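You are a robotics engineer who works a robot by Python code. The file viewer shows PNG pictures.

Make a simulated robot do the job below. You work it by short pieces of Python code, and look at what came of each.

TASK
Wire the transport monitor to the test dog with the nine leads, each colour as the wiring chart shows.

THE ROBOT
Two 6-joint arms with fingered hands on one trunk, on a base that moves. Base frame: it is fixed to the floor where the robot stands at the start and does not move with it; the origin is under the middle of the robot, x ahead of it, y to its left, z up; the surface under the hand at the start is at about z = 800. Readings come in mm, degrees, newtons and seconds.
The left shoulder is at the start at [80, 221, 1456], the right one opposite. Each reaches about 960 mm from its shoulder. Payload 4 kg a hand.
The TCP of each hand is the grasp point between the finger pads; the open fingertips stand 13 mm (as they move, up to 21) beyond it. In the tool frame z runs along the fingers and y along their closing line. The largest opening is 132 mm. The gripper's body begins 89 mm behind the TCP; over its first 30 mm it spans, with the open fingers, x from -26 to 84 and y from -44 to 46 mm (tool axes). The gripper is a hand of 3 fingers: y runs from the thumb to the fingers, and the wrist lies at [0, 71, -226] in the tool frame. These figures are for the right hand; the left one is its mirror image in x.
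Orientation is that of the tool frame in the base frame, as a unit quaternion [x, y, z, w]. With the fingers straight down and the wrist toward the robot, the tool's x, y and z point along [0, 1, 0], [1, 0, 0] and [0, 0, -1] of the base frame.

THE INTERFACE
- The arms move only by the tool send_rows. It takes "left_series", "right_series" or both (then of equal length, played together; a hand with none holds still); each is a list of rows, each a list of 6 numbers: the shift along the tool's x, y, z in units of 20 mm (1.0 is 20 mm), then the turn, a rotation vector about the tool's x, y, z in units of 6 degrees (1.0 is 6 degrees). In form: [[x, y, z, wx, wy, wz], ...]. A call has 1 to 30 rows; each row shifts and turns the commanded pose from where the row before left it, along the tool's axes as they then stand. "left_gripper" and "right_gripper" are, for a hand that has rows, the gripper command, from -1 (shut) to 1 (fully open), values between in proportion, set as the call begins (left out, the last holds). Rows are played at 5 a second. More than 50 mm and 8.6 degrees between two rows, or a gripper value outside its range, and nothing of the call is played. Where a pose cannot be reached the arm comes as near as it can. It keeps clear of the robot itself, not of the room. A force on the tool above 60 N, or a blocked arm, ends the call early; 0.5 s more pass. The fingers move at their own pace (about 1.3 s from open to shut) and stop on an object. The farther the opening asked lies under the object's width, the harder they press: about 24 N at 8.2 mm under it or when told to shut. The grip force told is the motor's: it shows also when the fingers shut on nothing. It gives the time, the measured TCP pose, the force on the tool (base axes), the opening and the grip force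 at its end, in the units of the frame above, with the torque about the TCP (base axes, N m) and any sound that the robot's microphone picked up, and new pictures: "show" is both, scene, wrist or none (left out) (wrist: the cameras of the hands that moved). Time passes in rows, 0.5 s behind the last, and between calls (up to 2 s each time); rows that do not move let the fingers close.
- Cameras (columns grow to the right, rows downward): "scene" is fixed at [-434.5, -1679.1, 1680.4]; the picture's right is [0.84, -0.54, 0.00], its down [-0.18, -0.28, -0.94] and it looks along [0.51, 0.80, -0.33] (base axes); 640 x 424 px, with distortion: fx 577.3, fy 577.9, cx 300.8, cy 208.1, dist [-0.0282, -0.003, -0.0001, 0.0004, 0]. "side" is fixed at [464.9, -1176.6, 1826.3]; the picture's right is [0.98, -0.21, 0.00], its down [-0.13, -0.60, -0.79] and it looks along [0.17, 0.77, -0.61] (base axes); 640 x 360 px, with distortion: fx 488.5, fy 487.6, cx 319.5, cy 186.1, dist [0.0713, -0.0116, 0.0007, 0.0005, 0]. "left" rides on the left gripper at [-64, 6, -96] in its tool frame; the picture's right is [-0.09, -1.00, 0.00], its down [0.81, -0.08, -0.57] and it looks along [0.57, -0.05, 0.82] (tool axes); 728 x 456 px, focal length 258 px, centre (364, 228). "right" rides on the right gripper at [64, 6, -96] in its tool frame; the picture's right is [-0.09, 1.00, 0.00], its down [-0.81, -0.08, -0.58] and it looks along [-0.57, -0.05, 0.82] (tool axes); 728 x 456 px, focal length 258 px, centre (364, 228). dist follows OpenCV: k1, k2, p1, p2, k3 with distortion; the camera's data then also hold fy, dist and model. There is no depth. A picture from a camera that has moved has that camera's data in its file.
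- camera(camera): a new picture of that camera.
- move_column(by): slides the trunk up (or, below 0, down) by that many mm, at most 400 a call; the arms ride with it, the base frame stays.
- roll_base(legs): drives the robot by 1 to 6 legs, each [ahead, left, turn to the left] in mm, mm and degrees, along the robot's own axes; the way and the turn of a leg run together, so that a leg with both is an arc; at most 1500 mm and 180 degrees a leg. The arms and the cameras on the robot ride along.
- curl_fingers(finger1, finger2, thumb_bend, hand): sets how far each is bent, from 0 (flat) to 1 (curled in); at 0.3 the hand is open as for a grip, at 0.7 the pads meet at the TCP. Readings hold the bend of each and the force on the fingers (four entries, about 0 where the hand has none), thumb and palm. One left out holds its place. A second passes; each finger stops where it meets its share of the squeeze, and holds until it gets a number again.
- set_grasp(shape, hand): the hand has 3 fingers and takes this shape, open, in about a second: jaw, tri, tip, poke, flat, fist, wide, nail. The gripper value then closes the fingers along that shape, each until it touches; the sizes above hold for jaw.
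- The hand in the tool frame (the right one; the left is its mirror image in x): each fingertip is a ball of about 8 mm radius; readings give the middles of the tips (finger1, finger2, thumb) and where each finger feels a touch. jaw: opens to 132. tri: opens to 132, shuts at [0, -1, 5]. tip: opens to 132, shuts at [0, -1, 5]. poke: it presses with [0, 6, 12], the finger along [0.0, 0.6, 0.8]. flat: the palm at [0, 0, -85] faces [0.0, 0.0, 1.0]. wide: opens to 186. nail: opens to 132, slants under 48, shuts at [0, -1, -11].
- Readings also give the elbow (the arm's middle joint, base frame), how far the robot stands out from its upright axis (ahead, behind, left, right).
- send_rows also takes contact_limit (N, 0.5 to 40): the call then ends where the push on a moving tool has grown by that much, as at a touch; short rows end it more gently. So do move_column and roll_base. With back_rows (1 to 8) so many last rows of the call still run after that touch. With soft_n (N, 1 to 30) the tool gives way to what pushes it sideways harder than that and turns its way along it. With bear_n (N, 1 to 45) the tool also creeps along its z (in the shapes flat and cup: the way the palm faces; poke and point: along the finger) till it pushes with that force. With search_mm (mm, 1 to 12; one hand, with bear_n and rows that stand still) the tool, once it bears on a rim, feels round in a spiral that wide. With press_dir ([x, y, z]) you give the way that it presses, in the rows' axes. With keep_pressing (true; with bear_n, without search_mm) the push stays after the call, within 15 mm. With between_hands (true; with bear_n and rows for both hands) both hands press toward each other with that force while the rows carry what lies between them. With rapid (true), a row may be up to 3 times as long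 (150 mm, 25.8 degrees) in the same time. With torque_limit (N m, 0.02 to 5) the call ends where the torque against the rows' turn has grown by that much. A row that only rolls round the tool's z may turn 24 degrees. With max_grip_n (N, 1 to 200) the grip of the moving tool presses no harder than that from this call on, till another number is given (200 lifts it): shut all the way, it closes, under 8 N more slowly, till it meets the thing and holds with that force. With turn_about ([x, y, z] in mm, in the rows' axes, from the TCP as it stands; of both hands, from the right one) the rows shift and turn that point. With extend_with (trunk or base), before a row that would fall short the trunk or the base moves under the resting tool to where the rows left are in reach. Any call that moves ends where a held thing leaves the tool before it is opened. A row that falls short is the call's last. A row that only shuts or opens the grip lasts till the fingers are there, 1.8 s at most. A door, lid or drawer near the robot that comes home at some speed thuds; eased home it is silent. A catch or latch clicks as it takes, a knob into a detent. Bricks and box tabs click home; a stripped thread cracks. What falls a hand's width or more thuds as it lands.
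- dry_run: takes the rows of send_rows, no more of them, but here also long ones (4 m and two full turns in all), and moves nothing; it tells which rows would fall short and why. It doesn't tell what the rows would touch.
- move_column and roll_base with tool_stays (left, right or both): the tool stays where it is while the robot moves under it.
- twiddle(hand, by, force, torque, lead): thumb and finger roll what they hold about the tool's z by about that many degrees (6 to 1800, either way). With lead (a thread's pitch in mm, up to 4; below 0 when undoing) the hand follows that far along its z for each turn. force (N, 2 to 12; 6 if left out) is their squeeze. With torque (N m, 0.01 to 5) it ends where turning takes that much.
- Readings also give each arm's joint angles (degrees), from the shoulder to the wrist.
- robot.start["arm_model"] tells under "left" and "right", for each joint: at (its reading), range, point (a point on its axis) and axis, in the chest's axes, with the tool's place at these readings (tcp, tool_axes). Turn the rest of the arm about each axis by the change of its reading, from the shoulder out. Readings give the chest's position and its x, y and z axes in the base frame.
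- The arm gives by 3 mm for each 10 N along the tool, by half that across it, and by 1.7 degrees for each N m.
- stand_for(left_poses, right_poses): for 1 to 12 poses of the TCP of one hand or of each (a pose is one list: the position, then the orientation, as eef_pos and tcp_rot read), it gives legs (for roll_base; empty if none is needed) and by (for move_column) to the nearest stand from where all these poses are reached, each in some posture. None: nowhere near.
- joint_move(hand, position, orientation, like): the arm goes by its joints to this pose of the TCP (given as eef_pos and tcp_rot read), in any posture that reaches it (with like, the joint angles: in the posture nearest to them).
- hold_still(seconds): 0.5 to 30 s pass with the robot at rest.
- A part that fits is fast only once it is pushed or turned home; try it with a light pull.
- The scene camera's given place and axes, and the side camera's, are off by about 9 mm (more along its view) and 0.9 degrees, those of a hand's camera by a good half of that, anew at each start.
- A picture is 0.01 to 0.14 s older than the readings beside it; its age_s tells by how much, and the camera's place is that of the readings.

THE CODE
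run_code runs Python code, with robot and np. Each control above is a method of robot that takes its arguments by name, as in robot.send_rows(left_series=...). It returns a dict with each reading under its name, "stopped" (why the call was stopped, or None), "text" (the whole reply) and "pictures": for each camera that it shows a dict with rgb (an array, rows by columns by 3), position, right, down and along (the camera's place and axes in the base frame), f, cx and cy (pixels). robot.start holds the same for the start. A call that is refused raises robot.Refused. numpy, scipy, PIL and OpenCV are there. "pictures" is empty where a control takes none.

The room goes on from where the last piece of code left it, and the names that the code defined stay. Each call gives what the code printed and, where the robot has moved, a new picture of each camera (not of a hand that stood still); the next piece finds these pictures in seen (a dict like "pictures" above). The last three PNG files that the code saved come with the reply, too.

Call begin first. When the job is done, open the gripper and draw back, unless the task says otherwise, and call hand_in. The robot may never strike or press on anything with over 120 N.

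Request:
begin()

```text
The code runs in /workdir/runs/start0.
clock: 0.0
left_eef_pos: [728.4, 220.5, 986.6]
left_tcp_rot: [0.685, 0.686, 0.175, 0.175]
left_wrist_force: [-0.2, 0.3, -0.5]
left_ft_torque: [0.01, -0.04, -0.03]
left_finger_gap: 131.8
left_grasp_force: 0.1
left_shape: jaw
left_bend: [0.3, 0.3, 0.3]
left_finger forces: [0.0, 0.0, 0.1, 0.1, 0.0, 0.0]
left_fingertips: [[-12.1, 73.4, 4.7], [11.4, 73.3, 5.2], [0.0, -74.7, 3.8]]
left_joint angles: [0.0, 37.0, 0.0, 66.5, 0.0, -114.7, -0.1]
left_elbow: [333.0, 223.3, 1177.7]
right_eef_pos: [670.1, -63.5, 984.7]
right_tcp_rot: [0.707, 0.707, 0.0, -0.001]
right_wrist_force: [0.0, -0.3, -0.7]
right_ft_torque: [0.0, 0.01, 0.01]
right_finger_gap: 131.8
right_grasp_force: 0.0
right_shape: jaw
right_bend: [0.3, 0.3, 0.3]
right_finger forces: [0.0, 0.0, 0.1, 0.0, 0.0, 0.0]
right_fingertips: [[12.1, 72.9, 4.6], [-11.7, 74.3, 4.5], [0.1, -75.1, 4.1]]
right_joint angles: [-13.5, 70.0, 0.0, 0.7, 9.1, -109.6, 13.5]
right_elbow: [435.8, -138.6, 1366.0]
trunk travel left (down, up): [-708.0, 132.0]
robot x, y, heading: [-2.7, -3.7, 0.1]
stands out: [807.0, 290.0, 293.0, 307.0]
chest position: [5.0, 1.3, 1455.4]
chest axes: [[1.0, 0.0, -0.004], [0.0, 1.0, -0.0005], [0.004, 0.0005, 1.0]]
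at 0 s; pictures: scene, right, left, side
```

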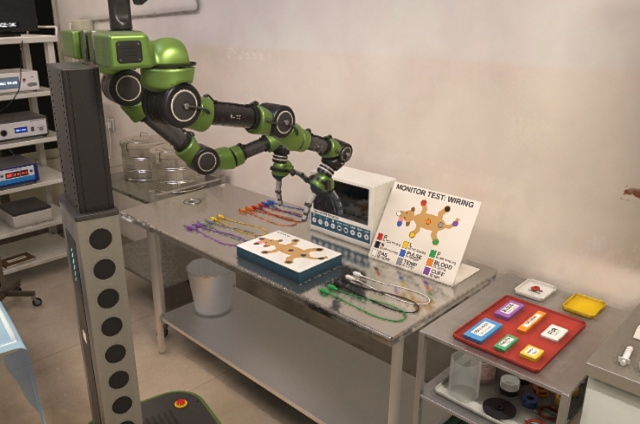

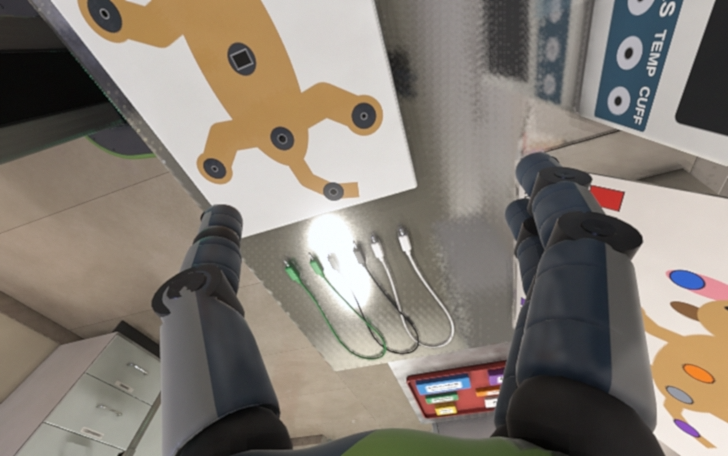

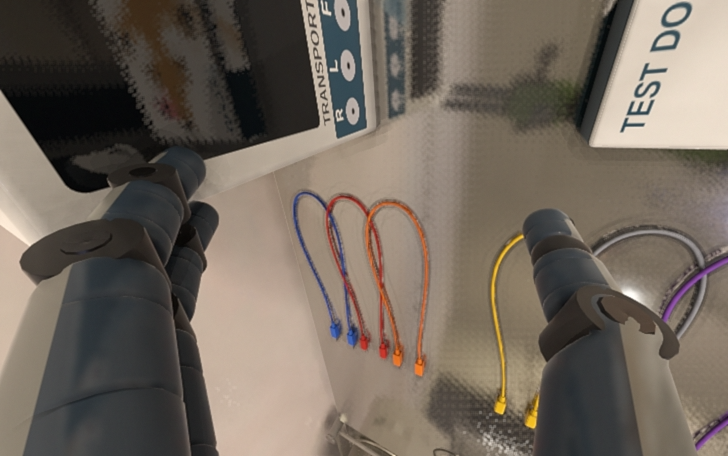

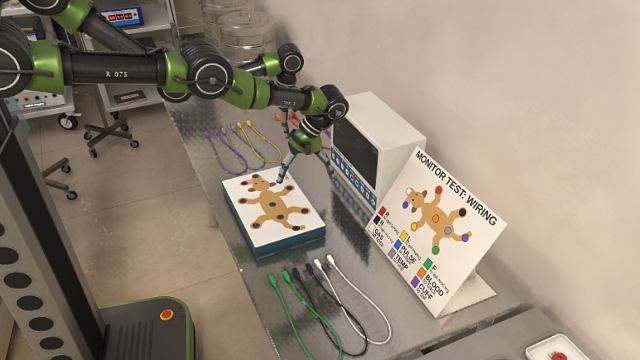

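```python
import os, cv2
from PIL import Image
print(os.getcwd(), os.listdir('.'))
print(robot.start.keys())
P=robot.start['pictures']
for k,v in P.items():
    print(k,{a:(b if a!='rgb' else b.shape) for a,b in v.items()})
print(robot.start['arm_model'])
def crop(pic,box,s,name):
    im=pic['rgb'] if isinstance(pic,dict) else pic
    x0,y0,x1,y1=box
    c=cv2.resize(im[y0:y1,x0:x1],None,fx=s,fy=s,interpolation=cv2.INTER_CUBIC)
    Image.fromarray(c).save(name)
crop(P['scene'],(170,150,510,340),4,'a.png')
crop(P['side'],(190,80,520,360),4,'b.png')
```

```text
/workdir/runs/start0 ['now.json', '.link', '.new', '.mark', '.shown', 'printed.txt', 'pics']
dict_keys(['stopped', 'text', 'clock', 'left_eef_pos', 'left_tcp_rot', 'left_wrist_force', 'left_ft_torque', 'left_finger_gap', 'left_grasp_force', 'left_shape', 'left_bend', 'left_finger forces', 'left_fingertips', 'left_joint angles', 'left_elbow', 'right_eef_pos', 'right_tcp_rot', 'right_wrist_force', 'right_ft_torque', 'right_finger_gap', 'right_grasp_force', 'right_shape', 'right_bend', 'right_finger forces', 'right_fingertips', 'right_joint angles', 'right_elbow', 'trunk travel left (down, up)', 'robot x, y, heading', 'stands out', 'chest position', 'chest axes', 'pictures', 'arm_model'])
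scene {'position': array([ -434.5, -1679.1,  1680.4]), 'right': array([ 0.8427, -0.5384,  0.    ]), 'down': array([-0.1785, -0.2794, -0.9435]), 'along': array([ 0.5079,  0.7951, -0.3315]), 'f': 577.3, 'cx': 300.8, 'cy': 208.1, 'fy': 577.9, 'dist': array([-0.0282, -0.003 , -0.0001,  0.0004,  0.    ]), 'model': 'radial', 'age_s': 0.104, 'rgb': (424, 640, 3)}
right {'position': array([ 676.8,    1.1, 1080. ]), 'right': array([ 0.9957, -0.093 , -0.0021]), 'down': array([-0.0748, -0.8137,  0.5764]), 'along': array([-0.0553, -0.5738, -0.8171]), 'f': 258.5, 'cx': 364.0, 'cy': 228.0, 'age_s': 0.132, 'rgb': (456, 728, 3)}
left {'position': array([ 687.8,  158.1, 1075.6]), 'right': array([-0.8746, -0.093 , -0.4759]), 'down': array([-0.3416,  0.8148,  0.4683]), 'along': array([ 0.3443,  0.5722, -0.7445]), 'f': 258.5, 'cx': 364.0, 'cy': 228.0, 'age_s': 0.127, 'rgb': (456, 728, 3)}
side {'position': array([  464.9, -1176.6,  1826.3]), 'right': array([ 0.9769, -0.2137,  0.    ]), 'down': array([-0.1308, -0.5981, -0.7907]), 'along': array([ 0.1689,  0.7724, -0.6122]), 'f': 488.5, 'cx': 319.5, 'cy': 186.1, 'fy': 487.6, 'dist': array([ 0.0713, -0.0116,  0.0007,  0.0005,  0.    ]), 'model': 'radial', 'age_s': 0.126, 'rgb': (360, 640, 3)}
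{'left': {'at': [-0.01, 37.04, 0.0, 66.45, -0.03, -114.68, -0.05], 'range': [[-107.0, 107.0], [-66.0, 124.0], [0.0, 0.0], [2.0, 147.0], [-164.0, 164.0], [-115.0, 115.0], [-172.0, 172.0]], 'point': [[73.8, 220.1, 104.2], [74.2, 220.1, 0.5], [142.3, 220.2, -89.0], [331.5, 220.2, -274.9], [446.8, 220.2, -285.8], [672.7, 220.2, -230.6], [659.4, 220.3, -299.3]], 'axis': [[-0.004, -0.0005, 1.0], [-0.0001, -1.0, -0.0005], [0.0, 0.0, 0.0], [-0.0001, -1.0, -0.0005], [-0.9715, 0.0002, -0.2372], [0.0, -1.0, -0.0009], [0.19, -0.0009, 0.9818]], 'slides': [False, False, False, False, False, False, False], 'tcp': [720.5, 220.3, -462.2], 'tool_axes': [[0.0009, 1.0, 0.0007], [0.8742, -0.0011, 0.4855], [0.4855, 0.0002, -0.8742]]}, 'right': {'at': [-13.5, 69.98, 0.0, 0.74, 9.12, -109.58, 13.52], 'range': [[-107.0, 107.0], [-66.0, 124.0], [0.0, 0.0], [2.0, 147.0], [-164.0, 164.0], [-115.0, 115.0], [-172.0, 172.0]], 'point': [[73.8, -221.6, 103.9], [74.2, -221.5, 0.3], [177.1, -196.8, -37.8], [429.8, -136.2, -91.0], [518.3, -114.9, -162.6], [732.1, -63.6, -238.5], [687.4, -63.6, -292.4]], 'axis': [[0.004, 0.0005, -1.0], [0.2335, -0.9724, 0.0005], [0.0, 0.0, 0.0], [0.2335, -0.9724, 0.0005], [0.9191, 0.2206, -0.3265], [0.1802, -0.9722, -0.1494], [-0.6381, 0.0001, -0.77]], 'slides': [False, False, False, False, False, False, False], 'tcp': [662.8, -63.6, -464.5], 'tool_axes': [[-0.0002, 1.0, 0.0002], [1.0, 0.0002, 0.0061], [0.0061, 0.0002, -1.0]]}}
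at 0 s; pictures: a.png, b.png
```

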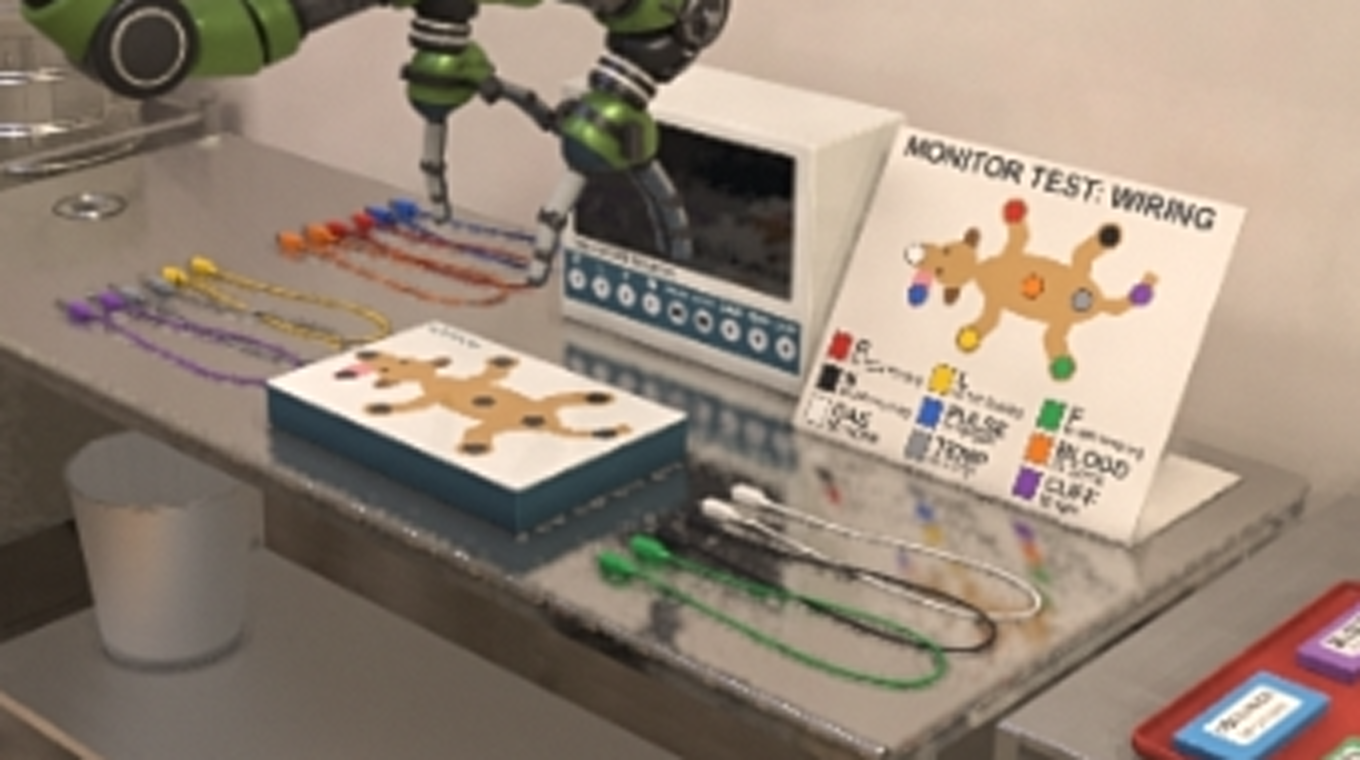

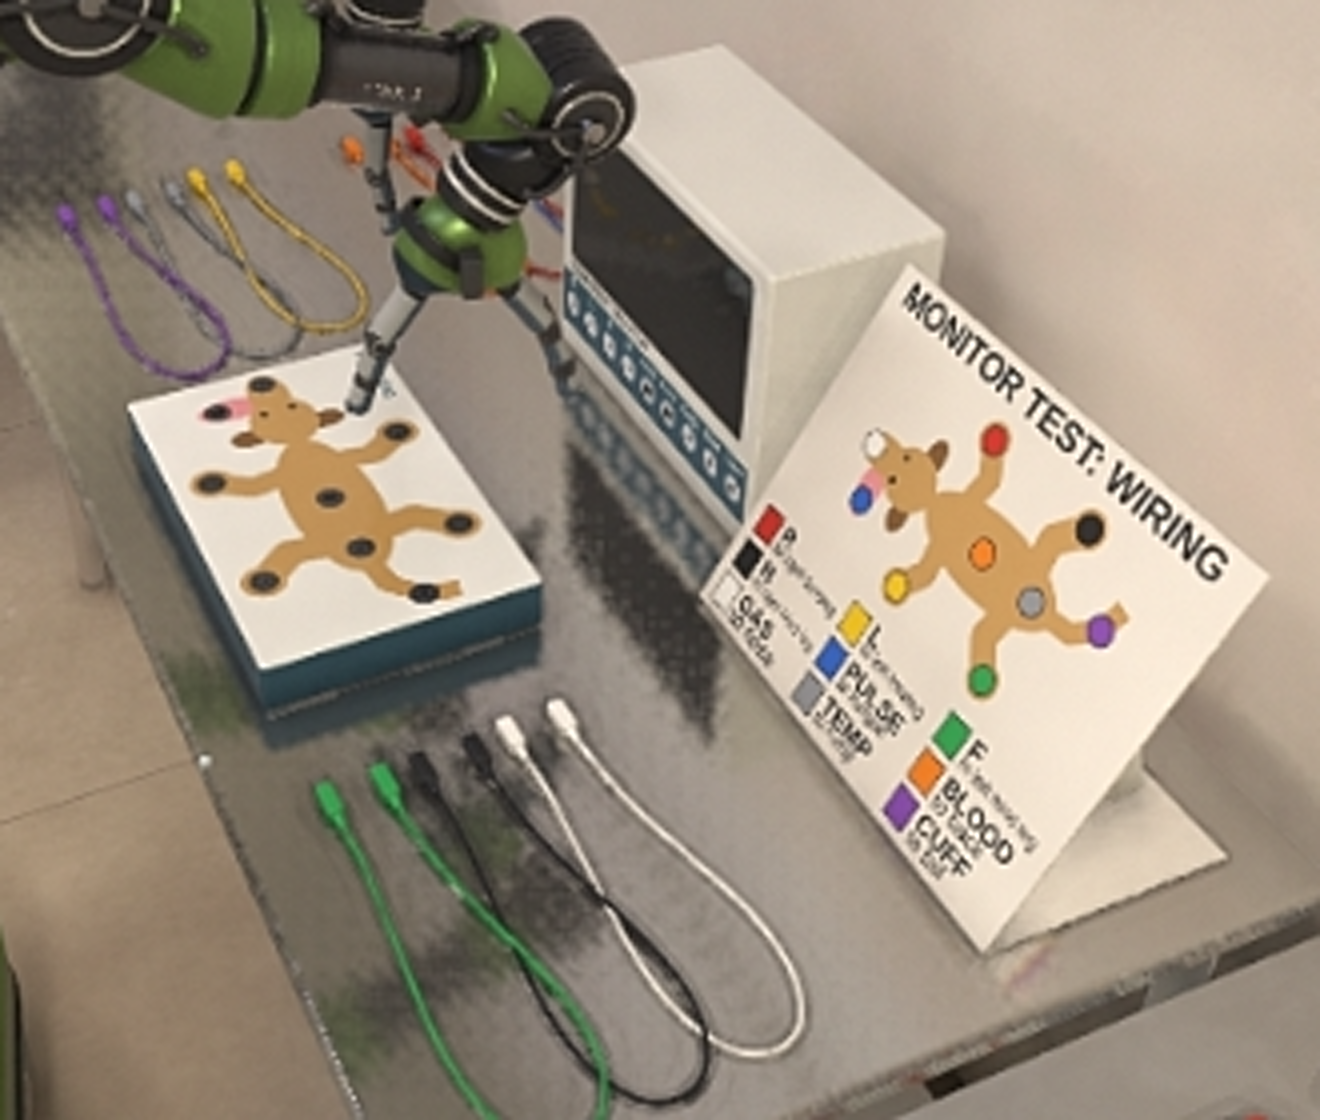

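```python
import time
src = r'''
import numpy as np, cv2, pickle, time
from PIL import Image
from scipy.spatial.transform import Rotation as Rot
from scipy.optimize import least_squares
np.set_printoptions(precision=2,suppress=True,linewidth=160)
A=np.array
def unit(v):
    v=A(v,float); return v/np.linalg.norm(v)
def crop(pic,box,s,name=None,grid=0):
    im=pic['rgb'] if isinstance(pic,dict) else pic
    x0,y0,x1,y1=[int(b) for b in box]
    x0=max(x0,0);y0=max(y0,0)
    c=cv2.resize(np.ascontiguousarray(im[y0:y1,x0:x1]),None,fx=s,fy=s,interpolation=cv2.INTER_CUBIC)
    if grid:
        for x in range((x0//grid+1)*grid,x1,grid):
            X=int((x-x0+.5)*s); cv2.line(c,(X,0),(X,8),(255,255,0),1); cv2.putText(c,str(x),(X-12,20),0,0.4,(255,255,0),1)
        for y in range((y0//grid+1)*grid,y1,grid):
            Y=int((y-y0+.5)*s); cv2.line(c,(0,Y),(8,Y),(255,255,0),1); cv2.putText(c,str(y),(10,Y+4),0,0.4,(255,255,0),1)
    if name: Image.fromarray(c).save(name)
    return c
def ray(pic,u,v):
    if 'dist' in pic and pic['dist'] is not None:
        K=A([[pic['f'],0,pic['cx']],[0,pic.get('fy',pic['f']),pic['cy']],[0,0,1.]])
        x,y=cv2.undistortPoints(A([[[u,v]]],float),K,A(pic['dist'],float))[0,0]
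    else:
        x=(u-pic['cx'])/pic['f'];y=(v-pic['cy'])/pic['f']
    return A(pic['position'],float),unit(x*A(pic['right'])+y*A(pic['down'])+A(pic['along']))
def onz(pic,u,v,z):
    p,d=ray(pic,u,v); return p+d*(z-p[2])/d[2]
def onplane(pic,u,v,p0,n):
    p,d=ray(pic,u,v); return p+d*np.dot(A(p0)-p,n)/np.dot(d,n)
def proj(pic,X):
    X=A(X,float); d=X-A(pic['position'])
    x=d@A(pic['right']);y=d@A(pic['down']);z=d@A(pic['along'])
    x=x/z;y=y/z
    if 'dist' in pic:
        k1,k2,p1,p2,k3=pic['dist'];r2=x*x+y*y;g=1+k1*r2+k2*r2*r2+k3*r2**3
        x,y=x*g+2*p1*x*y+p2*(r2+2*x*x),y*g+p1*(r2+2*y*y)+2*p2*x*y
    return np.stack([pic['cx']+pic['f']*x,pic['cy']+pic.get('fy',pic['f'])*y],-1)
def tri(obs):
    M=np.zeros((3,3));b=np.zeros(3)
    for pic,u,v in obs:
        p,d=ray(pic,u,v);Q=np.eye(3)-np.outer(d,d);M+=Q;b+=Q@p
    X=np.linalg.solve(M,b)
    return X,[float(np.linalg.norm(proj(pic,X)-[u,v]).round(2)) for pic,u,v in obs]
'''
open('h1.py','w').write(src); exec(src)
S=P['scene'];D=P['side']
def sc(x,y): return (S,170+x/4-.375,150+y/4-.375)
def sd(x,y): return (D,190+x/4-.375,80+y/4-.375)
for n,a,b in [('dog c1',(268,385),(128,408)),('dog c2',(518,488),(262,668)),('dog c3',(686,415),(541,583)),('mon top fr',(812,152),(765,278)),('mon top br',(905,115),(943,235)),
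  ('chart tl',(905,126),(908,265)),('chart tr',(1246,209),(1269,577)),('chart br',(1134,541),(986,951)),('chart bl',(795,420),(700,592)),('sockR',(577,279),(573,303)),('sockCUFF',(786,349),(733,492)),
  ('green1',(617,566),(330,803)),('white2',(748,495),(561,718)),('purple1',(78,313),(67,217)),('yellow2',(203,266),(235,172)),('orange',(290,241),(352,150))]:
    print(n,*tri([sc(*a),sd(*b)]))
```

```text
dog c1 [430.02 137.53 841.07] [3.89, 4.37]
dog c2 [ 503.2  -185.59  843.15] [3.46, 4.07]
dog c3 [ 714.66 -136.94  840.37] [2.91, 3.48]
mon top fr [ 889.86  -85.   1049.03] [3.73, 4.79]
mon top br [1033.    -55.72 1051.6 ] [2.54, 3.29]
chart tl [ 986.41 -105.7  1061.94] [3.11, 4.07]
chart tr [1072.85 -444.66 1055.54] [2.09, 3.1]
chart br [ 921.43 -487.34  803.83] [2.88, 3.94]
chart bl [ 839.98 -137.68  806.24] [3.17, 3.84]
sockR [822.49 203.94 845.91] [3.29, 3.81]
sockCUFF [883.73 -69.5  843.94] [2.66, 3.21]
green1 [ 535.65 -284.38  804.03] [3.68, 4.39]
white2 [ 706.28 -240.03  804.42] [3.08, 3.73]
purple1 [389.63 510.72 802.04] [4.05, 4.42]
yellow2 [557.59 556.89 806.74] [3.64, 4.01]
orange [679.92 583.15 803.96] [3.29, 3.64]
at 0 s; pictures: none, as the robot has not moved
```

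```python
src = r'''
AM=robot.start['arm_model']
JI=[0,1,3,4,5,6]
class St: pass
if 'ST' not in globals():
    ST=St(); ST.r=robot.start; ST.log=[]
def upd(r):
    if isinstance(r,dict) and 'left_eef_pos' in r: ST.r=r
    return r
def pose(h,r=None):
    r=r or ST.r
    return A(r[h+'_eef_pos'],float),Rot.from_quat(r[h+'_tcp_rot']).as_matrix()
def joints(h,r=None):
    r=r or ST.r
    return A(r[h+'_joint angles'],float)[JI]
def chest(r=None):
    r=r or ST.r
    return A(r['chest position'],float),A(r['chest axes'],float).T
def rv(v): return Rot.from_rotvec(v).as_matrix()
def rotax(ax,deg): return rv(unit(ax)*np.radians(deg))
def orth(R):
    U,_,V=np.linalg.svd(R); return U@V
_M={}
for h in('left','right'):
    m=AM[h]
    _M[h]=dict(q0=A(m['at'])[JI],pt=A(m['point'])[JI],ax=A([unit(m['axis'][i]) for i in JI]),rng=A(m['range'])[JI],p=A(m['tcp']),R=orth(A(m['tool_axes']).T))
def _rod(a,t):
    c,s=np.cos(t),np.sin(t);x,y,z=a;C=1-c
    return A([[c+x*x*C,x*y*C-z*s,x*z*C+y*s],[y*x*C+z*s,c+y*y*C,y*z*C-x*s],[z*x*C-y*s,z*y*C+x*s,c+z*z*C]])
def fk(h,q,ch=None,full=False):
    m=_M[h];cp,cR=ch or chest()
    R=cR.copy();t=cp.copy();pts=[];axs=[]
    for i in range(6):
        pts.append(R@m['pt'][i]+t);axs.append(R@m['ax'][i])
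        Q=_rod(m['ax'][i],np.radians(q[i]-m['q0'][i]))
        t=t+R@(m['pt'][i]-Q@m['pt'][i]);R=R@Q
    p=R@m['p']+t;Rt=R@m['R']
    return (p,Rt,A(pts),A(axs)) if full else (p,Rt)
def ik(h,p,R,q0=None,ch=None,it=60,lim=True):
    q=A(joints(h) if q0 is None else q0,float);rng=_M[h]['rng']
    for k in range(it):
        pp,RR,pts,axs=fk(h,q,ch,True)
        e=np.r_[p-pp,200*Rot.from_matrix(R@RR.T).as_rotvec()]
        if np.linalg.norm(e)<0.05: break
        J=np.vstack([np.cross(axs,pp-pts).T,200*axs.T])
        dq=np.degrees(np.linalg.solve(J.T@J+25*np.eye(6),J.T@e))
        dq*=min(1,25/(np.abs(dq).max()+1e-9))
        q=q+dq
        if lim:q=np.clip(q,rng[:,0],rng[:,1])
    return q,float(np.linalg.norm(e))
def margin(h,q):
    rng=_M[h]['rng'];return float(np.min(np.minimum(q-rng[:,0],rng[:,1]-q)))
def ikall(h,p,R,ch=None):
    out=[]
    for j4 in(-130,-45,45,130):
      for j5 in(-70,70):
        for j6 in(-110,0,110):
            q,e=ik(h,p,R,[0,45,60,j4,j5,j6],ch,it=40)
            if e<1 and not any(np.abs(q-o).max()<2 for o in out): out.append(q)
    return out
def frame(z,y):
    z=unit(z);y=A(y,float);y=unit(y-z*(y@z));return np.column_stack([np.cross(y,z),y,z])
def ang(R1,R2): return np.degrees(np.linalg.norm(Rot.from_matrix(R1.T@R2).as_rotvec()))
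def interp(p0,R0,p1,R1,mm=30,deg=7,n=None):
    w=Rot.from_matrix(R0.T@R1).as_rotvec()
    if n is None: n=max(1,int(np.ceil(max(np.linalg.norm(p1-p0)/mm,np.degrees(np.linalg.norm(w))/deg))))
    return [(p0+(p1-p0)*k/n,R0@rv(w*k/n)) for k in range(1,n+1)]
def torows(p,R,ps):
    rows=[]
    for p1,R1 in ps:
        rows.append([float(x) for x in np.r_[R.T@(p1-p)/20,np.degrees(Rot.from_matrix(R.T@R1).as_rotvec())/6]])
        p,R=p1,R1
    return rows
def path(h,wps,mm=30,deg=7):
    p,R=pose(h);ps=[]
    for p1,R1 in wps:
        p1=A(p1,float)
        if R1 is None:R1=R
        ps+=interp(p,R,p1,R1,mm,deg);p,R=p1,R1
    return ps
def chk(h,ps,q=None,ch=None):
    q=joints(h) if q is None else q;mx=0;mg=999;jm=0
    for p,R in ps:
        q1,e=ik(h,p,R,q,ch);mx=max(mx,e);mg=min(mg,margin(h,q1));jm=max(jm,np.abs(q1-q).max());q=q1
    return q,mx,mg,jm
def brief(h,r=None):
    r=r or ST.r
    print(h,'t%.0f'%r['clock'],'p',A(r[h+'_eef_pos']),'F',A(r[h+'_wrist_force']),'gap',r[h+'_finger_gap'],'gf',r[h+'_grasp_force'],'q',joints(h,r).round(0),'STOP:'+str(r['stopped']) if r['stopped'] else '',snd(r))
def snd(r):
    return ' | '.join(l for l in r['text'].split('\n') if any(w in l.lower() for w in('sound','click','thud','heard')))
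def send(h,rows,g=None,**kw):
    a={h+'_series':rows}
    if g is not None:a[h+'_gripper']=float(g)
    a.update(kw)
    r=upd(robot.send_rows(**a));ST.log.append((h,r['text']))
    return r
Z6=[0.]*6
def go(h,wps,mm=30,deg=7,g=None,force=False,quiet=False,**kw):
    if isinstance(wps,tuple):wps=[wps]
    ps=path(h,wps,mm,deg)
    q,e,mg,jm=chk(h,ps)
    if (e>3 or jm>40) and not force:
        raise RuntimeError('path not reachable e=%.1f jump=%.0f q=%s'%(e,jm,q))
    rows=torows(*pose(h),ps)
    for i in range(0,len(rows),30):
        r=send(h,rows[i:i+30],g,**kw)
        if r['stopped']:break
    if not quiet or r['stopped']:brief(h)
    return r
def snap(h):
    r=robot.camera(camera=h);upd(r)
    pic=dict(r['pictures'][h])
    if h in('left','right'):
        pic['h']=h;pic['tp'],pic['tR']=pose(h)
    return pic
DOWN=frame([0,0,-1],[1,0,0])
'''
open('h2.py','w').write(src); exec(src)
for h in ('left','right'):
    p,R=fk(h,joints(h));print(p,pose(h)[0],ang(R,pose(h)[1]))
r=robot.camera(camera='right');print(r.keys());print(r['text'])
for h in('left','right'):
    p,R=pose(h);c=P[h]
    print(R.T@(c['position']-p),(R.T@A([c['right'],c['down'],c['along']]).T).T.round(4).tolist())
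```

```text
[723.41 221.28 990.08] [728.4 220.5 986.6] 0.24073200383309254
[665.79 -62.62 988.34] [670.1 -63.5 984.7] 0.20423217938709293
dict_keys(['stopped', 'text', 'taken', 'pictures'])
taken
[-62.38   6.94 -97.59] [[-0.0916, -0.9958, -0.0016], [0.8151, -0.0742, -0.5745], [0.572, -0.0539, 0.8186]]
[ 64.73   6.57 -95.22] [[-0.093, 0.9957, 0.0006], [-0.8129, -0.0756, -0.5774], [-0.575, -0.0541, 0.8164]]
at 0 s; pictures: none, as the robot has not moved
```

```python
UP=A([0,0,1.]);ex=unit([0.975,0.22,0]);ey=np.cross(UP,ex)
def graspR(a,yt,th):
    # a: pin axis, yt: closing dir, th: tilt of fingers toward the pin; fingers come from the side n
    return None
def Rpick(a,s,th):
    a=unit(a);z=-UP*np.cos(np.radians(th))+a*np.sin(np.radians(th));y=s*np.cross(a,UP);return frame(z,y)
for h,pts in(('right',[(535,-284,808),(706,-240,808)]),('left',[(390,510,808),(557,557,808),(680,583,808),(850,620,808)])):
  for p in pts:
    for s in(1,-1):
      for th in(30,50):
        print(h,p,s,th,[q.round(0).tolist() for q in ikall(h,A(p,float),Rpick(ey,s,th))])
for h in('right','left'):
  for p in[(807,200,845),(869,-73,845)]:
    for s in(1,-1):
      for th in(30,50):
        print('mon',h,p,s,th,[q.round(0).tolist() for q in ikall(h,A(p,float),Rpick(ex,s,th))])
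```

```text
right (535, -284, 808) 1 30 []
right (535, -284, 808) 1 50 []
right (535, -284, 808) -1 30 [[25.0, 13.0, 67.0, -131.0, 67.0, -41.0], [25.0, 13.0, 67.0, 49.0, -67.0, 139.0]]
right (535, -284, 808) -1 50 [[30.0, 26.0, 38.0, -115.0, 74.0, -49.0], [30.0, 26.0, 38.0, 65.0, -74.0, 131.0]]
right (706, -240, 808) 1 30 []
right (706, -240, 808) 1 50 []
right (706, -240, 808) -1 30 []
right (706, -240, 808) -1 50 []
left (390, 510, 808) 1 30 [[26.0, 12.0, 68.0, -35.0, -115.0, -7.0]]
left (390, 510, 808) 1 50 [[18.0, 14.0, 57.0, -44.0, -113.0, 12.0], [18.0, 14.0, 57.0, 136.0, 113.0, -168.0]]
left (390, 510, 808) -1 30 [[31.0, -9.0, 93.0, -15.0, -37.0, 158.0]]
left (390, 510, 808) -1 50 [[20.0, -9.0, 84.0, -60.0, -35.0, -168.0], [20.0, -9.0, 84.0, 120.0, 35.0, 12.0]]
left (557, 557, 808) 1 30 []
left (557, 557, 808) 1 50 []
left (557, 557, 808) -1 30 [[26.0, 19.0, 59.0, -24.0, -33.0, 171.0], [26.0, 19.0, 59.0, 156.0, 33.0, -9.0]]
left (557, 557, 808) -1 50 [[19.0, 21.0, 46.0, -70.0, -33.0, -155.0], [19.0, 21.0, 46.0, 110.0, 33.0, 25.0]]
left (680, 583, 808) 1 30 []
left (680, 583, 808) 1 50 []
left (680, 583, 808) -1 30 []
left (680, 583, 808) -1 50 []
left (850, 620, 808) 1 30 []
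left (850, 620, 808) 1 50 []
left (850, 620, 808) -1 30 []
left (850, 620, 808) -1 50 []
mon right (807, 200, 845) 1 30 []
mon right (807, 200, 845) 1 50 []
mon right (807, 200, 845) -1 30 []
mon right (807, 200, 845) -1 50 []
mon right (869, -73, 845) 1 30 []
mon right (869, -73, 845) 1 50 []
mon right (869, -73, 845) -1 30 []
mon right (869, -73, 845) -1 50 []
mon left (807, 200, 845) 1 30 []
mon left (807, 200, 845) 1 50 []
mon left (807, 200, 845) -1 30 []
mon left (807, 200, 845) -1 50 [[1.0, 37.0, 26.0, -103.0, 32.0, -156.0], [1.0, 37.0, 26.0, 77.0, -32.0, 24.0]]
mon left (869, -73, 845) 1 30 []
mon left (869, -73, 845) 1 50 []
mon left (869, -73, 845) -1 30 []
mon left (869, -73, 845) -1 50 []
at 0 s; pictures: none, as the robot has not moved
```

```python
def chs(dz,dx=0,dy=0,yaw=0):
    return A([5.+dx,1.3+dy,1455.4+dz]),rotax(UP,yaw)
def show(h,p,R,ch):
    o=[]
    for q in ikall(h,A(p,float),R,ch):
        pts=fk(h,q,ch,True)[2]
        o.append(str(q.round(0).astype(int).tolist())+' el%d'%pts[2][2])
    return o
t=time.time()
for dz in(-150,-300):
  ch=chs(dz);print('dz',dz)
  for h,pts in(('right',[(535,-284,808),(706,-240,808)]),('left',[(390,510,808),(850,620,808)])):
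   for p in pts:
    for s in(1,-1):
        print(h,p,s,show(h,p,Rpick(ey,s,40),ch))
  for h in('right','left'):
   for p in[(807,200,845),(869,-73,845)]:
    for s in(1,-1):
        print('mon',h,p,s,show(h,p,Rpick(ex,s,40),ch))
print(time.time()-t)
```

```text
dz -150
right (535, -284, 808) 1 []
right (535, -284, 808) -1 ['[28, 14, 87, -128, 87, -21] el952', '[28, 14, 87, 52, -87, 159] el952']
right (706, -240, 808) 1 []
right (706, -240, 808) -1 ['[17, 42, 42, -127, 68, -28] el1052', '[17, 42, 42, 53, -68, 152] el1052']
left (390, 510, 808) 1 []
left (390, 510, 808) -1 ['[26, -12, 116, -24, -56, 156] el930', '[26, -12, 116, 156, 56, -24] el930']
left (850, 620, 808) 1 []
left (850, 620, 808) -1 []
mon right (807, 200, 845) 1 []
mon right (807, 200, 845) -1 []
mon right (869, -73, 845) 1 []
mon right (869, -73, 845) -1 ['[-16, 57, 20, -55, -55, -47] el1131', '[-16, 56, 20, 125, 55, 133] el1131']
mon left (807, 200, 845) 1 ['[-12, 40, 52, -53, -81, -47] el1044', '[-12, 40, 52, 127, 81, 133] el1044']
mon left (807, 200, 845) -1 ['[2, 31, 67, -141, 59, -102] el1005', '[2, 31, 67, 39, -59, 78] el1005']
mon left (869, -73, 845) 1 []
mon left (869, -73, 845) -1 []
dz -300
right (535, -284, 808) 1 []
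right (535, -284, 808) -1 ['[28, 21, 103, -126, 101, -3] el819']
right (706, -240, 808) 1 []
right (706, -240, 808) -1 ['[17, 42, 67, -132, 84, -8] el903', '[17, 42, 67, 48, -84, 172] el903']
left (390, 510, 808) 1 []
left (390, 510, 808) -1 ['[26, -2, 134, -20, -81, 146] el779', '[26, -2, 134, 160, 81, -34] el779']
left (850, 620, 808) 1 []
left (850, 620, 808) -1 []
mon right (807, 200, 845) 1 ['[-28, 58, 43, 35, -59, 83] el989', '[-28, 58, 43, -145, 59, -97] el989']
mon right (807, 200, 845) -1 []
mon right (869, -73, 845) 1 ['[-4, 54, 51, -133, 77, -113] el965', '[-4, 54, 51, 47, -77, 67] el965']
mon right (869, -73, 845) -1 ['[-16, 52, 54, -44, -75, -72] el957', '[-16, 52, 54, 136, 75, 108] el957']
mon left (807, 200, 845) 1 ['[-12, 44, 71, -52, -94, -65] el911', '[-11, 44, 71, 128, 94, 115] el911']
mon left (807, 200, 845) -1 ['[2, 37, 83, 33, -77, 91] el879', '[2, 37, 83, -147, 77, -89] el879']
mon left (869, -73, 845) 1 []
mon left (869, -73, 845) -1 ['[-22, 58, 42, 19, -49, 104] el993', '[-22, 58, 42, -161, 49, -76] el993']
12.831742525100708
at 0 s; pictures: none, as the robot has not moved
```

```python
ims=[]
for shp in('tri','tip','nail','jaw'):
    r=upd(robot.set_grasp(shape=shp,hand='right'))
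    print(shp,r['right_fingertips'],r['right_finger_gap'])
    for g in(-0.6,-1):
        r=send('right',[Z6]*6,g)
        print('  ',g,r['right_fingertips'],r['right_finger_gap'],r['right_bend'],r['right_grasp_force'])
    ims.append(crop(snap('right'),(200,120,560,456),1.5))
Image.fromarray(np.vstack([np.hstack(ims[:2]),np.hstack(ims[2:])])).save('a.png')
print(r['text'])
```

```text
tri [[12.1, 72.9, 4.6], [-11.7, 74.3, 4.5], [0.1, -75.1, 4.1]] 131.8
   -0.6 [[12.4, 21.3, 4.9], [-12.2, 20.7, 5.5], [-0.2, -21.4, 4.0]] 24.8 [0.62, 0.62, 0.62] 0.1
   -1 [[11.9, 2.2, 4.7], [-11.6, 1.6, 4.0], [-0.3, 0.0, 0.2]] 0.1 [0.73, 0.73, 0.71] 24.4
tip [[11.7, 64.2, 9.6], [-11.7, 63.5, 9.6], [0.3, -70.4, 6.6]] 130.4
   -0.6 [[12.0, 20.8, 3.9], [-11.1, 21.0, 4.7], [-0.5, -21.7, 4.6]] 25.4 [0.62, 0.62, 0.62] 0.2
   -1 [[12.2, 1.9, 4.1], [-12.0, 1.7, 4.5], [0.5, -0.3, 0.7]] 0.1 [0.72, 0.72, 0.72] 23.9
nail [[12.7, 63.6, 9.5], [-11.2, 64.0, 8.7], [-0.7, -71.0, 6.4]] 130.8
   -0.6 [[11.7, 21.6, -10.6], [-11.6, 21.0, -10.3], [0.1, -22.1, -12.3]] 25.7 [0.68, 0.68, 0.48] 0.0
   -1 [[11.8, 2.7, -11.7], [-11.8, 2.9, -11.8], [0.1, -1.8, -14.8]] 0.2 [0.77, 0.77, 0.63] 23.5
jaw [[11.9, 66.2, 6.8], [-11.9, 65.9, 6.8], [0.0, -73.4, 4.9]] 129.3
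   -0.6 [[12.0, 20.8, 4.9], [-11.1, 21.0, 5.2], [-0.4, -22.9, 3.9]] 26.9 [0.62, 0.62, 0.62] 0.0
   -1 [[12.1, 0.8, 3.2], [-12.5, 1.3, 2.5], [0.4, -2.0, 1.7]] 0.0 [0.73, 0.73, 0.74] 24.4
clock: 26.5
left_eef_pos: [728.4, 220.6, 986.5]
left_tcp_rot: [0.685, 0.686, 0.174, 0.174]
left_wrist_force: [0.0, -0.3, -0.1]
left_mean force: [0.1, 0.04, 0.04]
left_ft_torque: [0.02, 0.02, 0.01]
left_finger_gap: 131.8
left_grasp_force: 0.0
left_shape: jaw
left_bend: [0.3, 0.3, 0.3]
left_finger forces: [0.1, 0.0, 0.0, 0.1, 0.1, 0.1]
left_fingertips: [[-12.1, 73.4, 4.7], [11.4, 73.3, 5.2], [0.0, -74.7, 3.8]]
left_joint angles: [0.0, 37.1, 0.0, 66.4, 0.0, -114.7, -0.1]
left_elbow: [333.0, 223.3, 1177.7]
right_eef_pos: [670.6, -63.8, 984.8]
right_tcp_rot: [0.707, 0.707, -0.002, -0.001]
right_wrist_force: [0.5, 0.0, 0.2]
right_mean force: [-0.07, 0.1, 0.1]
right_ft_torque: [0.01, 0.03, -0.01]
right_finger_gap: 0.0
right_grasp_force: 24.4
right_shape: jaw
right_bend: [0.73, 0.73, 0.74]
right_finger forces: [0.1, 0.0, 0.0, 0.1, 0.0, 0.2]
right_fingertips: [[12.1, 0.8, 3.2], [-12.5, 1.3, 2.5], [0.4, -2.0, 1.7]]
right_joint angles: [-13.5, 69.4, 0.0, 1.9, 9.1, -110.3, 13.6]
right_elbow: [435.0, -138.6, 1359.5]
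right joints allow a turn about the tool's z of: [0.0, -30.0]
trunk travel left (down, up): [-708.0, 132.0]
robot x, y, heading: [-2.7, -3.7, 0.1]
stands out: [807.0, 290.0, 293.0, 307.0]
chest position: [5.0, 1.3, 1455.4]
chest axes: [[1.0, 0.0, -0.004], [0.0, 1.0, -0.0005], [0.004, 0.0005, 1.0]]
at 26 s; pictures: scene, right, side, a.png
```

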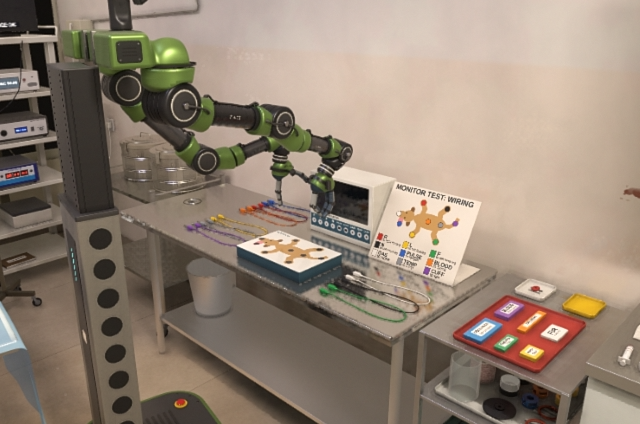

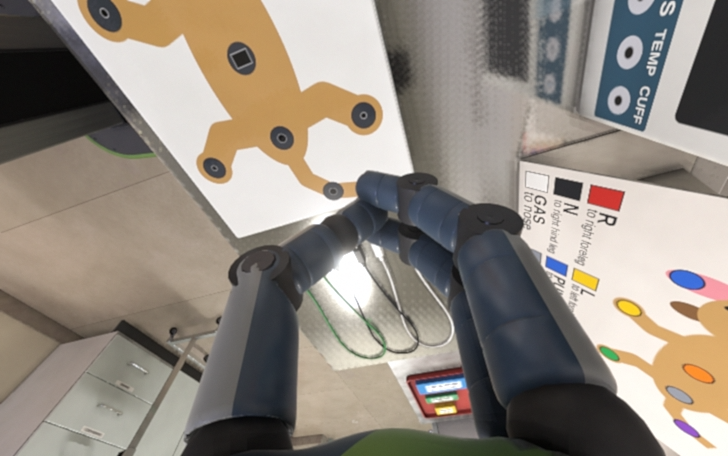

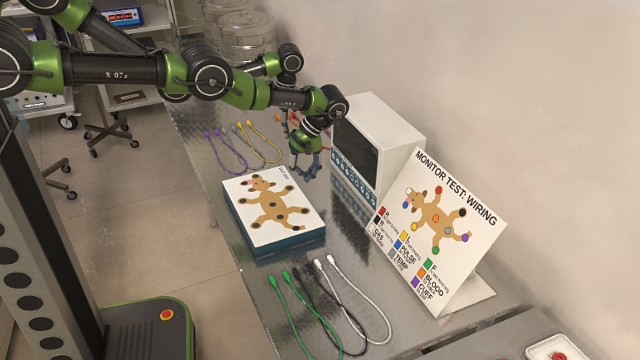

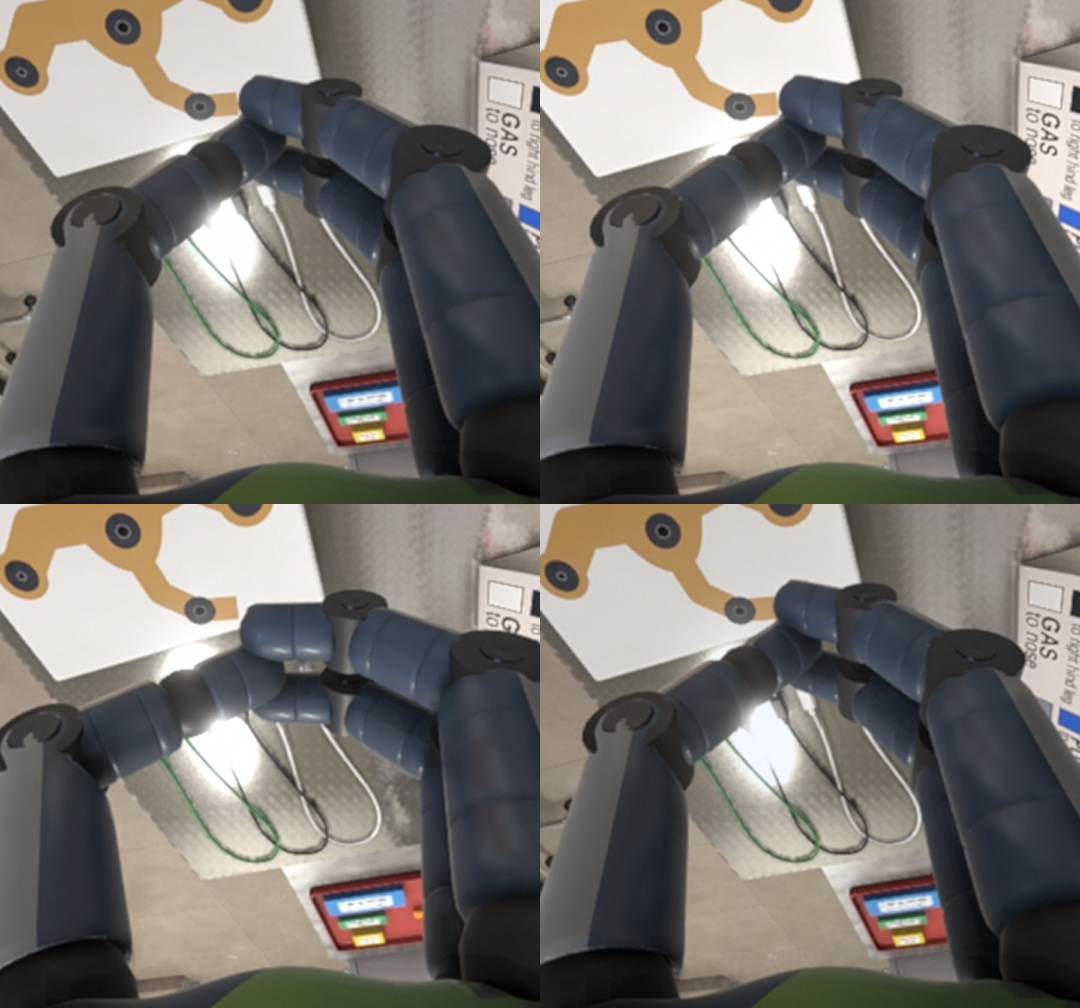

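```python
src = r'''
class Box:
    def __init__(s,n,c,R,h): s.n=n;s.c=A(c,float);s.R=R;s.h=A(h,float)
    def d(s,X):
        q=np.abs((X-s.c)@s.R)-s.h
        return np.linalg.norm(np.maximum(q,0),axis=-1)+np.minimum(q.max(-1),0)
UP=A([0,0,1.]);ex=unit([0.975,0.22,0]);ey=np.cross(UP,ex);RT=np.column_stack([ex,ey,UP])
_cu=unit(A([986.4,-105.7,1061.9])-A([840,-137.7,806.2]));_cr=unit(A([921.4,-487.3,804])-A([840,-137.7,804]))
ENV=[Box('table',A([572,0,780])+ex*210+ey*150,RT,[350,850,20]),
     Box('dog',[572,0,820],RT,[110,167,21]),
     Box('mon',A([852,67,925])+ex*75,RT,[75,160,126]),
     Box('chart',[955,-294,932],frame(_cu,_cr),[3,182,150])]
def handsph(h,gap):
    s=1 if h=='right' else -1
    S=[];g=gap/2+8
    ky=38+0.28*gap;kz=-38-0.05*gap
    for x,sg in((12,1),(-12,1),(0,-1)):
        pts=A([[x,sg*g,4.5],[x,sg*ky,kz+5],[x,sg*30,-95]])
        for t in np.linspace(0,1,6): S.append(np.r_[pts[0]+(pts[1]-pts[0])*t,8+3*t])
        for t in np.linspace(0.25,1,4): S.append(np.r_[pts[1]+(pts[2]-pts[1])*t,12])
    for y in(-20,20):S.append([0,y,-115,28])
    S+=[[0,0,-135,45],[0,25,-165,45],[s*66,-8,-105,18],[s*66,20,-105,18],[s*45,6,-115,20]]
    return A(S,float)
def bodysph(h,q,ch=None,gap=40,pR=None):
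    p,R,pts,axs=fk(h,q,ch,True)
    if pR is not None:p,R=pR
    H=handsph(h,gap);X=[np.c_[H[:,:3]@R.T+p,H[:,3]]];nm=['hand']*len(H)
    for a,b,ra,n in((pts[5],pts[4],48,'wrist'),(pts[4],pts[3],52,'fore'),(pts[3],pts[2],62,'elbow'),(pts[2],pts[1],62,'upper')):
        for t in np.linspace(0,1,5):X.append([np.r_[a+(b-a)*t,ra]]);nm.append(n)
    return np.vstack(X),nm
def clear(h,q,ch=None,gap=40,pR=None):
    X,nm=bodysph(h,q,ch,gap,pR);best=(999,'','')
    for b in ENV:
        d=b.d(X[:,:3])-X[:,3];i=int(d.argmin())
        if d[i]<best[0]:best=(round(float(d[i]),1),b.n,nm[i]+str(i))
    return best
def jpath(h,q1,mm=35,deg=7.5):
    q0=joints(h);p0,R0=pose(h);pm,Rm=fk(h,q0);dp=p0-pm;dR=R0@Rm.T
    q1=A(q1,float);ps=[];pl,Rl=p0,R0;qs=[]
    N=300;prev=None
    for k in range(1,N+1):
        q=q0+(q1-q0)*k/N;p,R=fk(h,q);p=p+dp;R=dR@R
        if np.linalg.norm(p-pl)>mm or ang(R,Rl)>deg or k==N:
            ps.append((p,R));qs.append(q);pl,Rl=p,R
    return ps,qs
def play(h,ps,g=None,**kw):
    rows=torows(*pose(h),ps)
    for i in range(0,len(rows),30):
        r=send(h,rows[i:i+30],g,**kw)
        if r['stopped']:break
    brief(h);return r
def jgo(h,q1,g=None,minc=20,gap=60):
    ps,qs=jpath(h,q1,deg=7)
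    c=min(clear(h,q,gap=gap) for q in qs)
    if c[0]<minc: raise RuntimeError('clearance %s'%(c,))
    return play(h,ps,g)
def Rpick(a,s,th):
    a=unit(a);z=-UP*np.cos(np.radians(th))+a*np.sin(np.radians(th));y=s*np.cross(a,UP);return frame(z,y)
def chs(dz=0,dx=0,dy=0,yaw=0):
    cp,cR=chest();return cp+A([dx,dy,dz]),rotax(UP,yaw)@cR
def show(h,p,R,ch=None,gap=30):
    o=[]
    for q in ikall(h,A(p,float),R,ch):
        pts=fk(h,q,ch,True)[2]
        o.append(str(q.round(0).astype(int).tolist())+' el%d'%pts[2][2]+str(clear(h,q,ch,gap)))
    return o
'''
open('h3.py','w').write(src); exec(src)
for th in(-35,-15,0,20):
    print(th,show('right',[610,-270,1000],Rpick(ey,-1,th)),show('right',[610,-270,860],Rpick(ey,-1,th),chs(-140)))
for th in(35,0):
    print(th,show('left',[560,500,1000],Rpick(ey,-1,th)),show('left',[560,540,860],Rpick(ey,-1,th),chs(-140)))
```

```text
-35 ["[-8, 11, 101, -25, -67, 163] el1093(169.6, 'dog', 'hand10')", "[-8, 11, 101, 155, 67, -17] el1093(169.6, 'dog', 'hand10')"] ["[-8, 11, 101, -25, -67, 163] el953(41.4, 'table', 'hand10')", "[-8, 11, 101, 155, 67, -17] el953(41.4, 'table', 'hand10')"]
-15 ["[1, 14, 103, -2, -74, 160] el1100(170.5, 'dog', 'hand10')"] ["[1, 14, 103, -2, -74, 160] el960(44.5, 'table', 'hand10')"]
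0 ["[8, 17, 100, 13, -79, 161] el1106(172.2, 'dog', 'hand10')"] ["[8, 17, 100, 13, -79, 161] el966(47.5, 'table', 'hand0')"]
20 ["[16, 21, 91, -147, 82, -17] el1118(175.6, 'dog', 'hand10')", "[16, 21, 91, 33, -82, 163] el1118(175.6, 'dog', 'hand10')"] ["[16, 21, 91, -147, 82, -17] el978(43.7, 'table', 'hand0')", "[16, 21, 91, 33, -82, 163] el978(43.7, 'table', 'hand0')"]
35 ["[17, 14, 96, -25, -66, 163] el1100(181.4, 'table', 'hand0')", "[17, 14, 96, 155, 66, -17] el1100(181.4, 'table', 'hand0')"] ["[22, 16, 94, -22, -63, 159] el965(41.4, 'table', 'hand0')", "[22, 16, 94, 158, 63, -21] el965(41.4, 'table', 'hand0')"]
0 ["[33, 20, 95, 13, -77, 162] el1115(187.5, 'table', 'hand10')"] ["[36, 23, 90, 15, -76, 158] el985(47.5, 'table', 'hand10')"]
at 26 s; pictures: none, as the robot has not moved
```

```python
for h,qt in(('right',[-8,14,101,-22,-67,160]),('left',[17,17,96,-22,-66,160])):
    ps,qs=jpath(h,qt,deg=7)
    print(h,len(ps),min(clear(h,q,gap=60) for q in qs),A([p for p,R in ps])[::3].round(0).tolist())
```

```text
right 25 (91.5, 'dog', 'hand20') [[686.0, -77.0, 977.0], [721.0, -118.0, 963.0], [741.0, -156.0, 961.0], [745.0, -190.0, 966.0], [734.0, -218.0, 974.0], [714.0, -239.0, 983.0], [690.0, -252.0, 993.0], [665.0, -259.0, 1005.0], [641.0, -261.0, 1024.0]]
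left 26 (45.6, 'mon', 'hand10') [[732.0, 240.0, 987.0], [736.0, 298.0, 994.0], [726.0, 352.0, 1004.0], [707.0, 398.0, 1014.0], [678.0, 436.0, 1022.0], [647.0, 464.0, 1026.0], [620.0, 481.0, 1025.0], [601.0, 491.0, 1021.0], [591.0, 497.0, 1018.0]]
at 26 s; pictures: none, as the robot has not moved
```

```python
send('right',[Z6]*2,1)
V={}
V['r0']=snap('right');V['l0']=snap('left')
r=jgo('right',[-8,14,101,-22,-67,160])
r=jgo('left',[17,17,96,-22,-66,160])
V['r1']=snap('right');V['l1']=snap('left')
for k in V:
    c=V[k];print(k,c['tR'].T@(c['position']-c['tp']))
```

```text
right t33 p [ 638.3 -259.6 1025.1] F [-0.4  0.5 -0.6] gap 131.6 gf 0.0 q [ -8.  14. 102. -22. -67. 160.]  
left t40 p [ 588.3  496.5 1019.4] F [ 0.6 -0.2  0.9] gap 131.8 gf 0.0 q [ 17.  17.  96. -22. -66. 160.]  
r0 [ 66.07   6.4  -95.12]
l0 [-62.28   6.72 -97.7 ]
r1 [ 62.78   5.28 -94.79]
l1 [-64.96   4.25 -96.3 ]
at 40 s; pictures: scene, right, left, side
```

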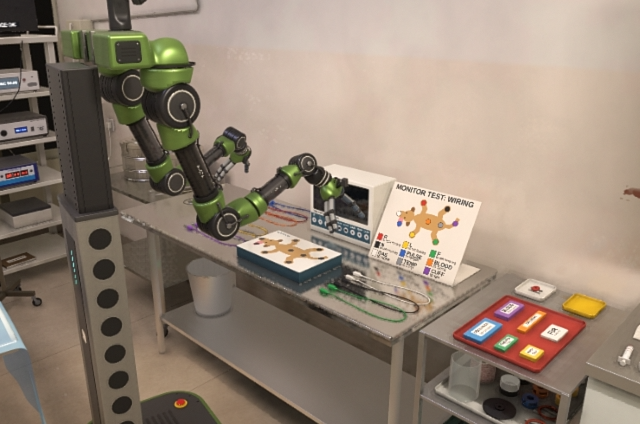

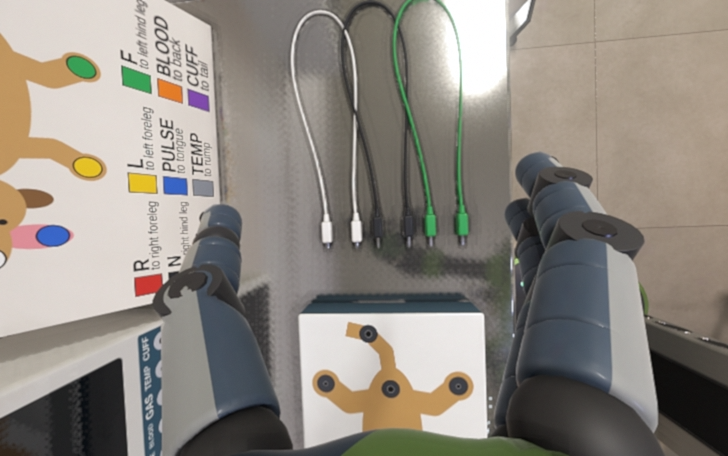

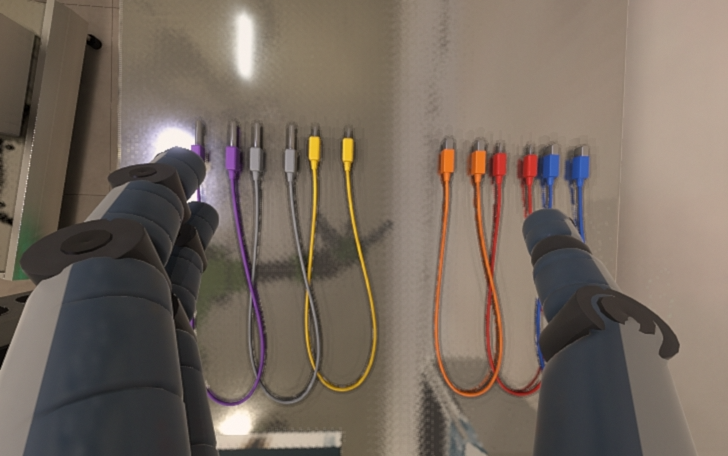

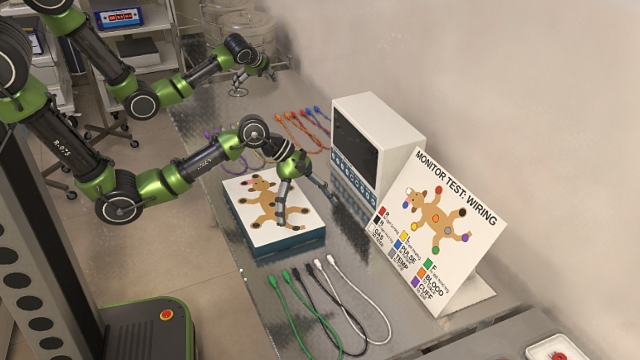

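```python
print(clear('right',joints('right'),chs(-150),132),clear('left',joints('left'),chs(-150),132))
r=upd(robot.move_column(by=-140));brief('right');brief('left')
r=go('right',([625,-280,865],Rpick(ey,-1,-35)))
r=go('left',([495,535,865],Rpick(ey,-1,35)))
V['r2']=snap('right');V['l2']=snap('left')
crop(V['r2'],(220,130,540,290),4,'a.png',20);crop(V['l2'],(190,130,540,290),4,'b.png',20)
```

```text
(55.8, 'table', 'hand10') (51.5, 'table', 'hand0')
right t42 p [ 638.3 -260.1  886.5] F [-0.8  0.2  0.3] gap 131.6 gf 0.0 q [ -8.  14. 101. -22. -67. 160.]  
left t42 p [589.2 497.  881. ] F [0.1 0.2 0.4] gap 131.8 gf 0.1 q [ 17.  17.  96. -22. -66. 160.]  
right t44 p [ 624.1 -278.9  866.2] F [ 0.6 -0.4  0.4] gap 131.6 gf 0.1 q [ -6.  12. 100. -24. -66. 161.]  
left t45 p [495.8 535.2 865.7] F [0.1 0.1 0.4] gap 131.8 gf 0.0 q [ 25.   7. 107. -18. -66. 155.]
at 45 s; pictures: scene, right, left, side, a.png, b.png
```

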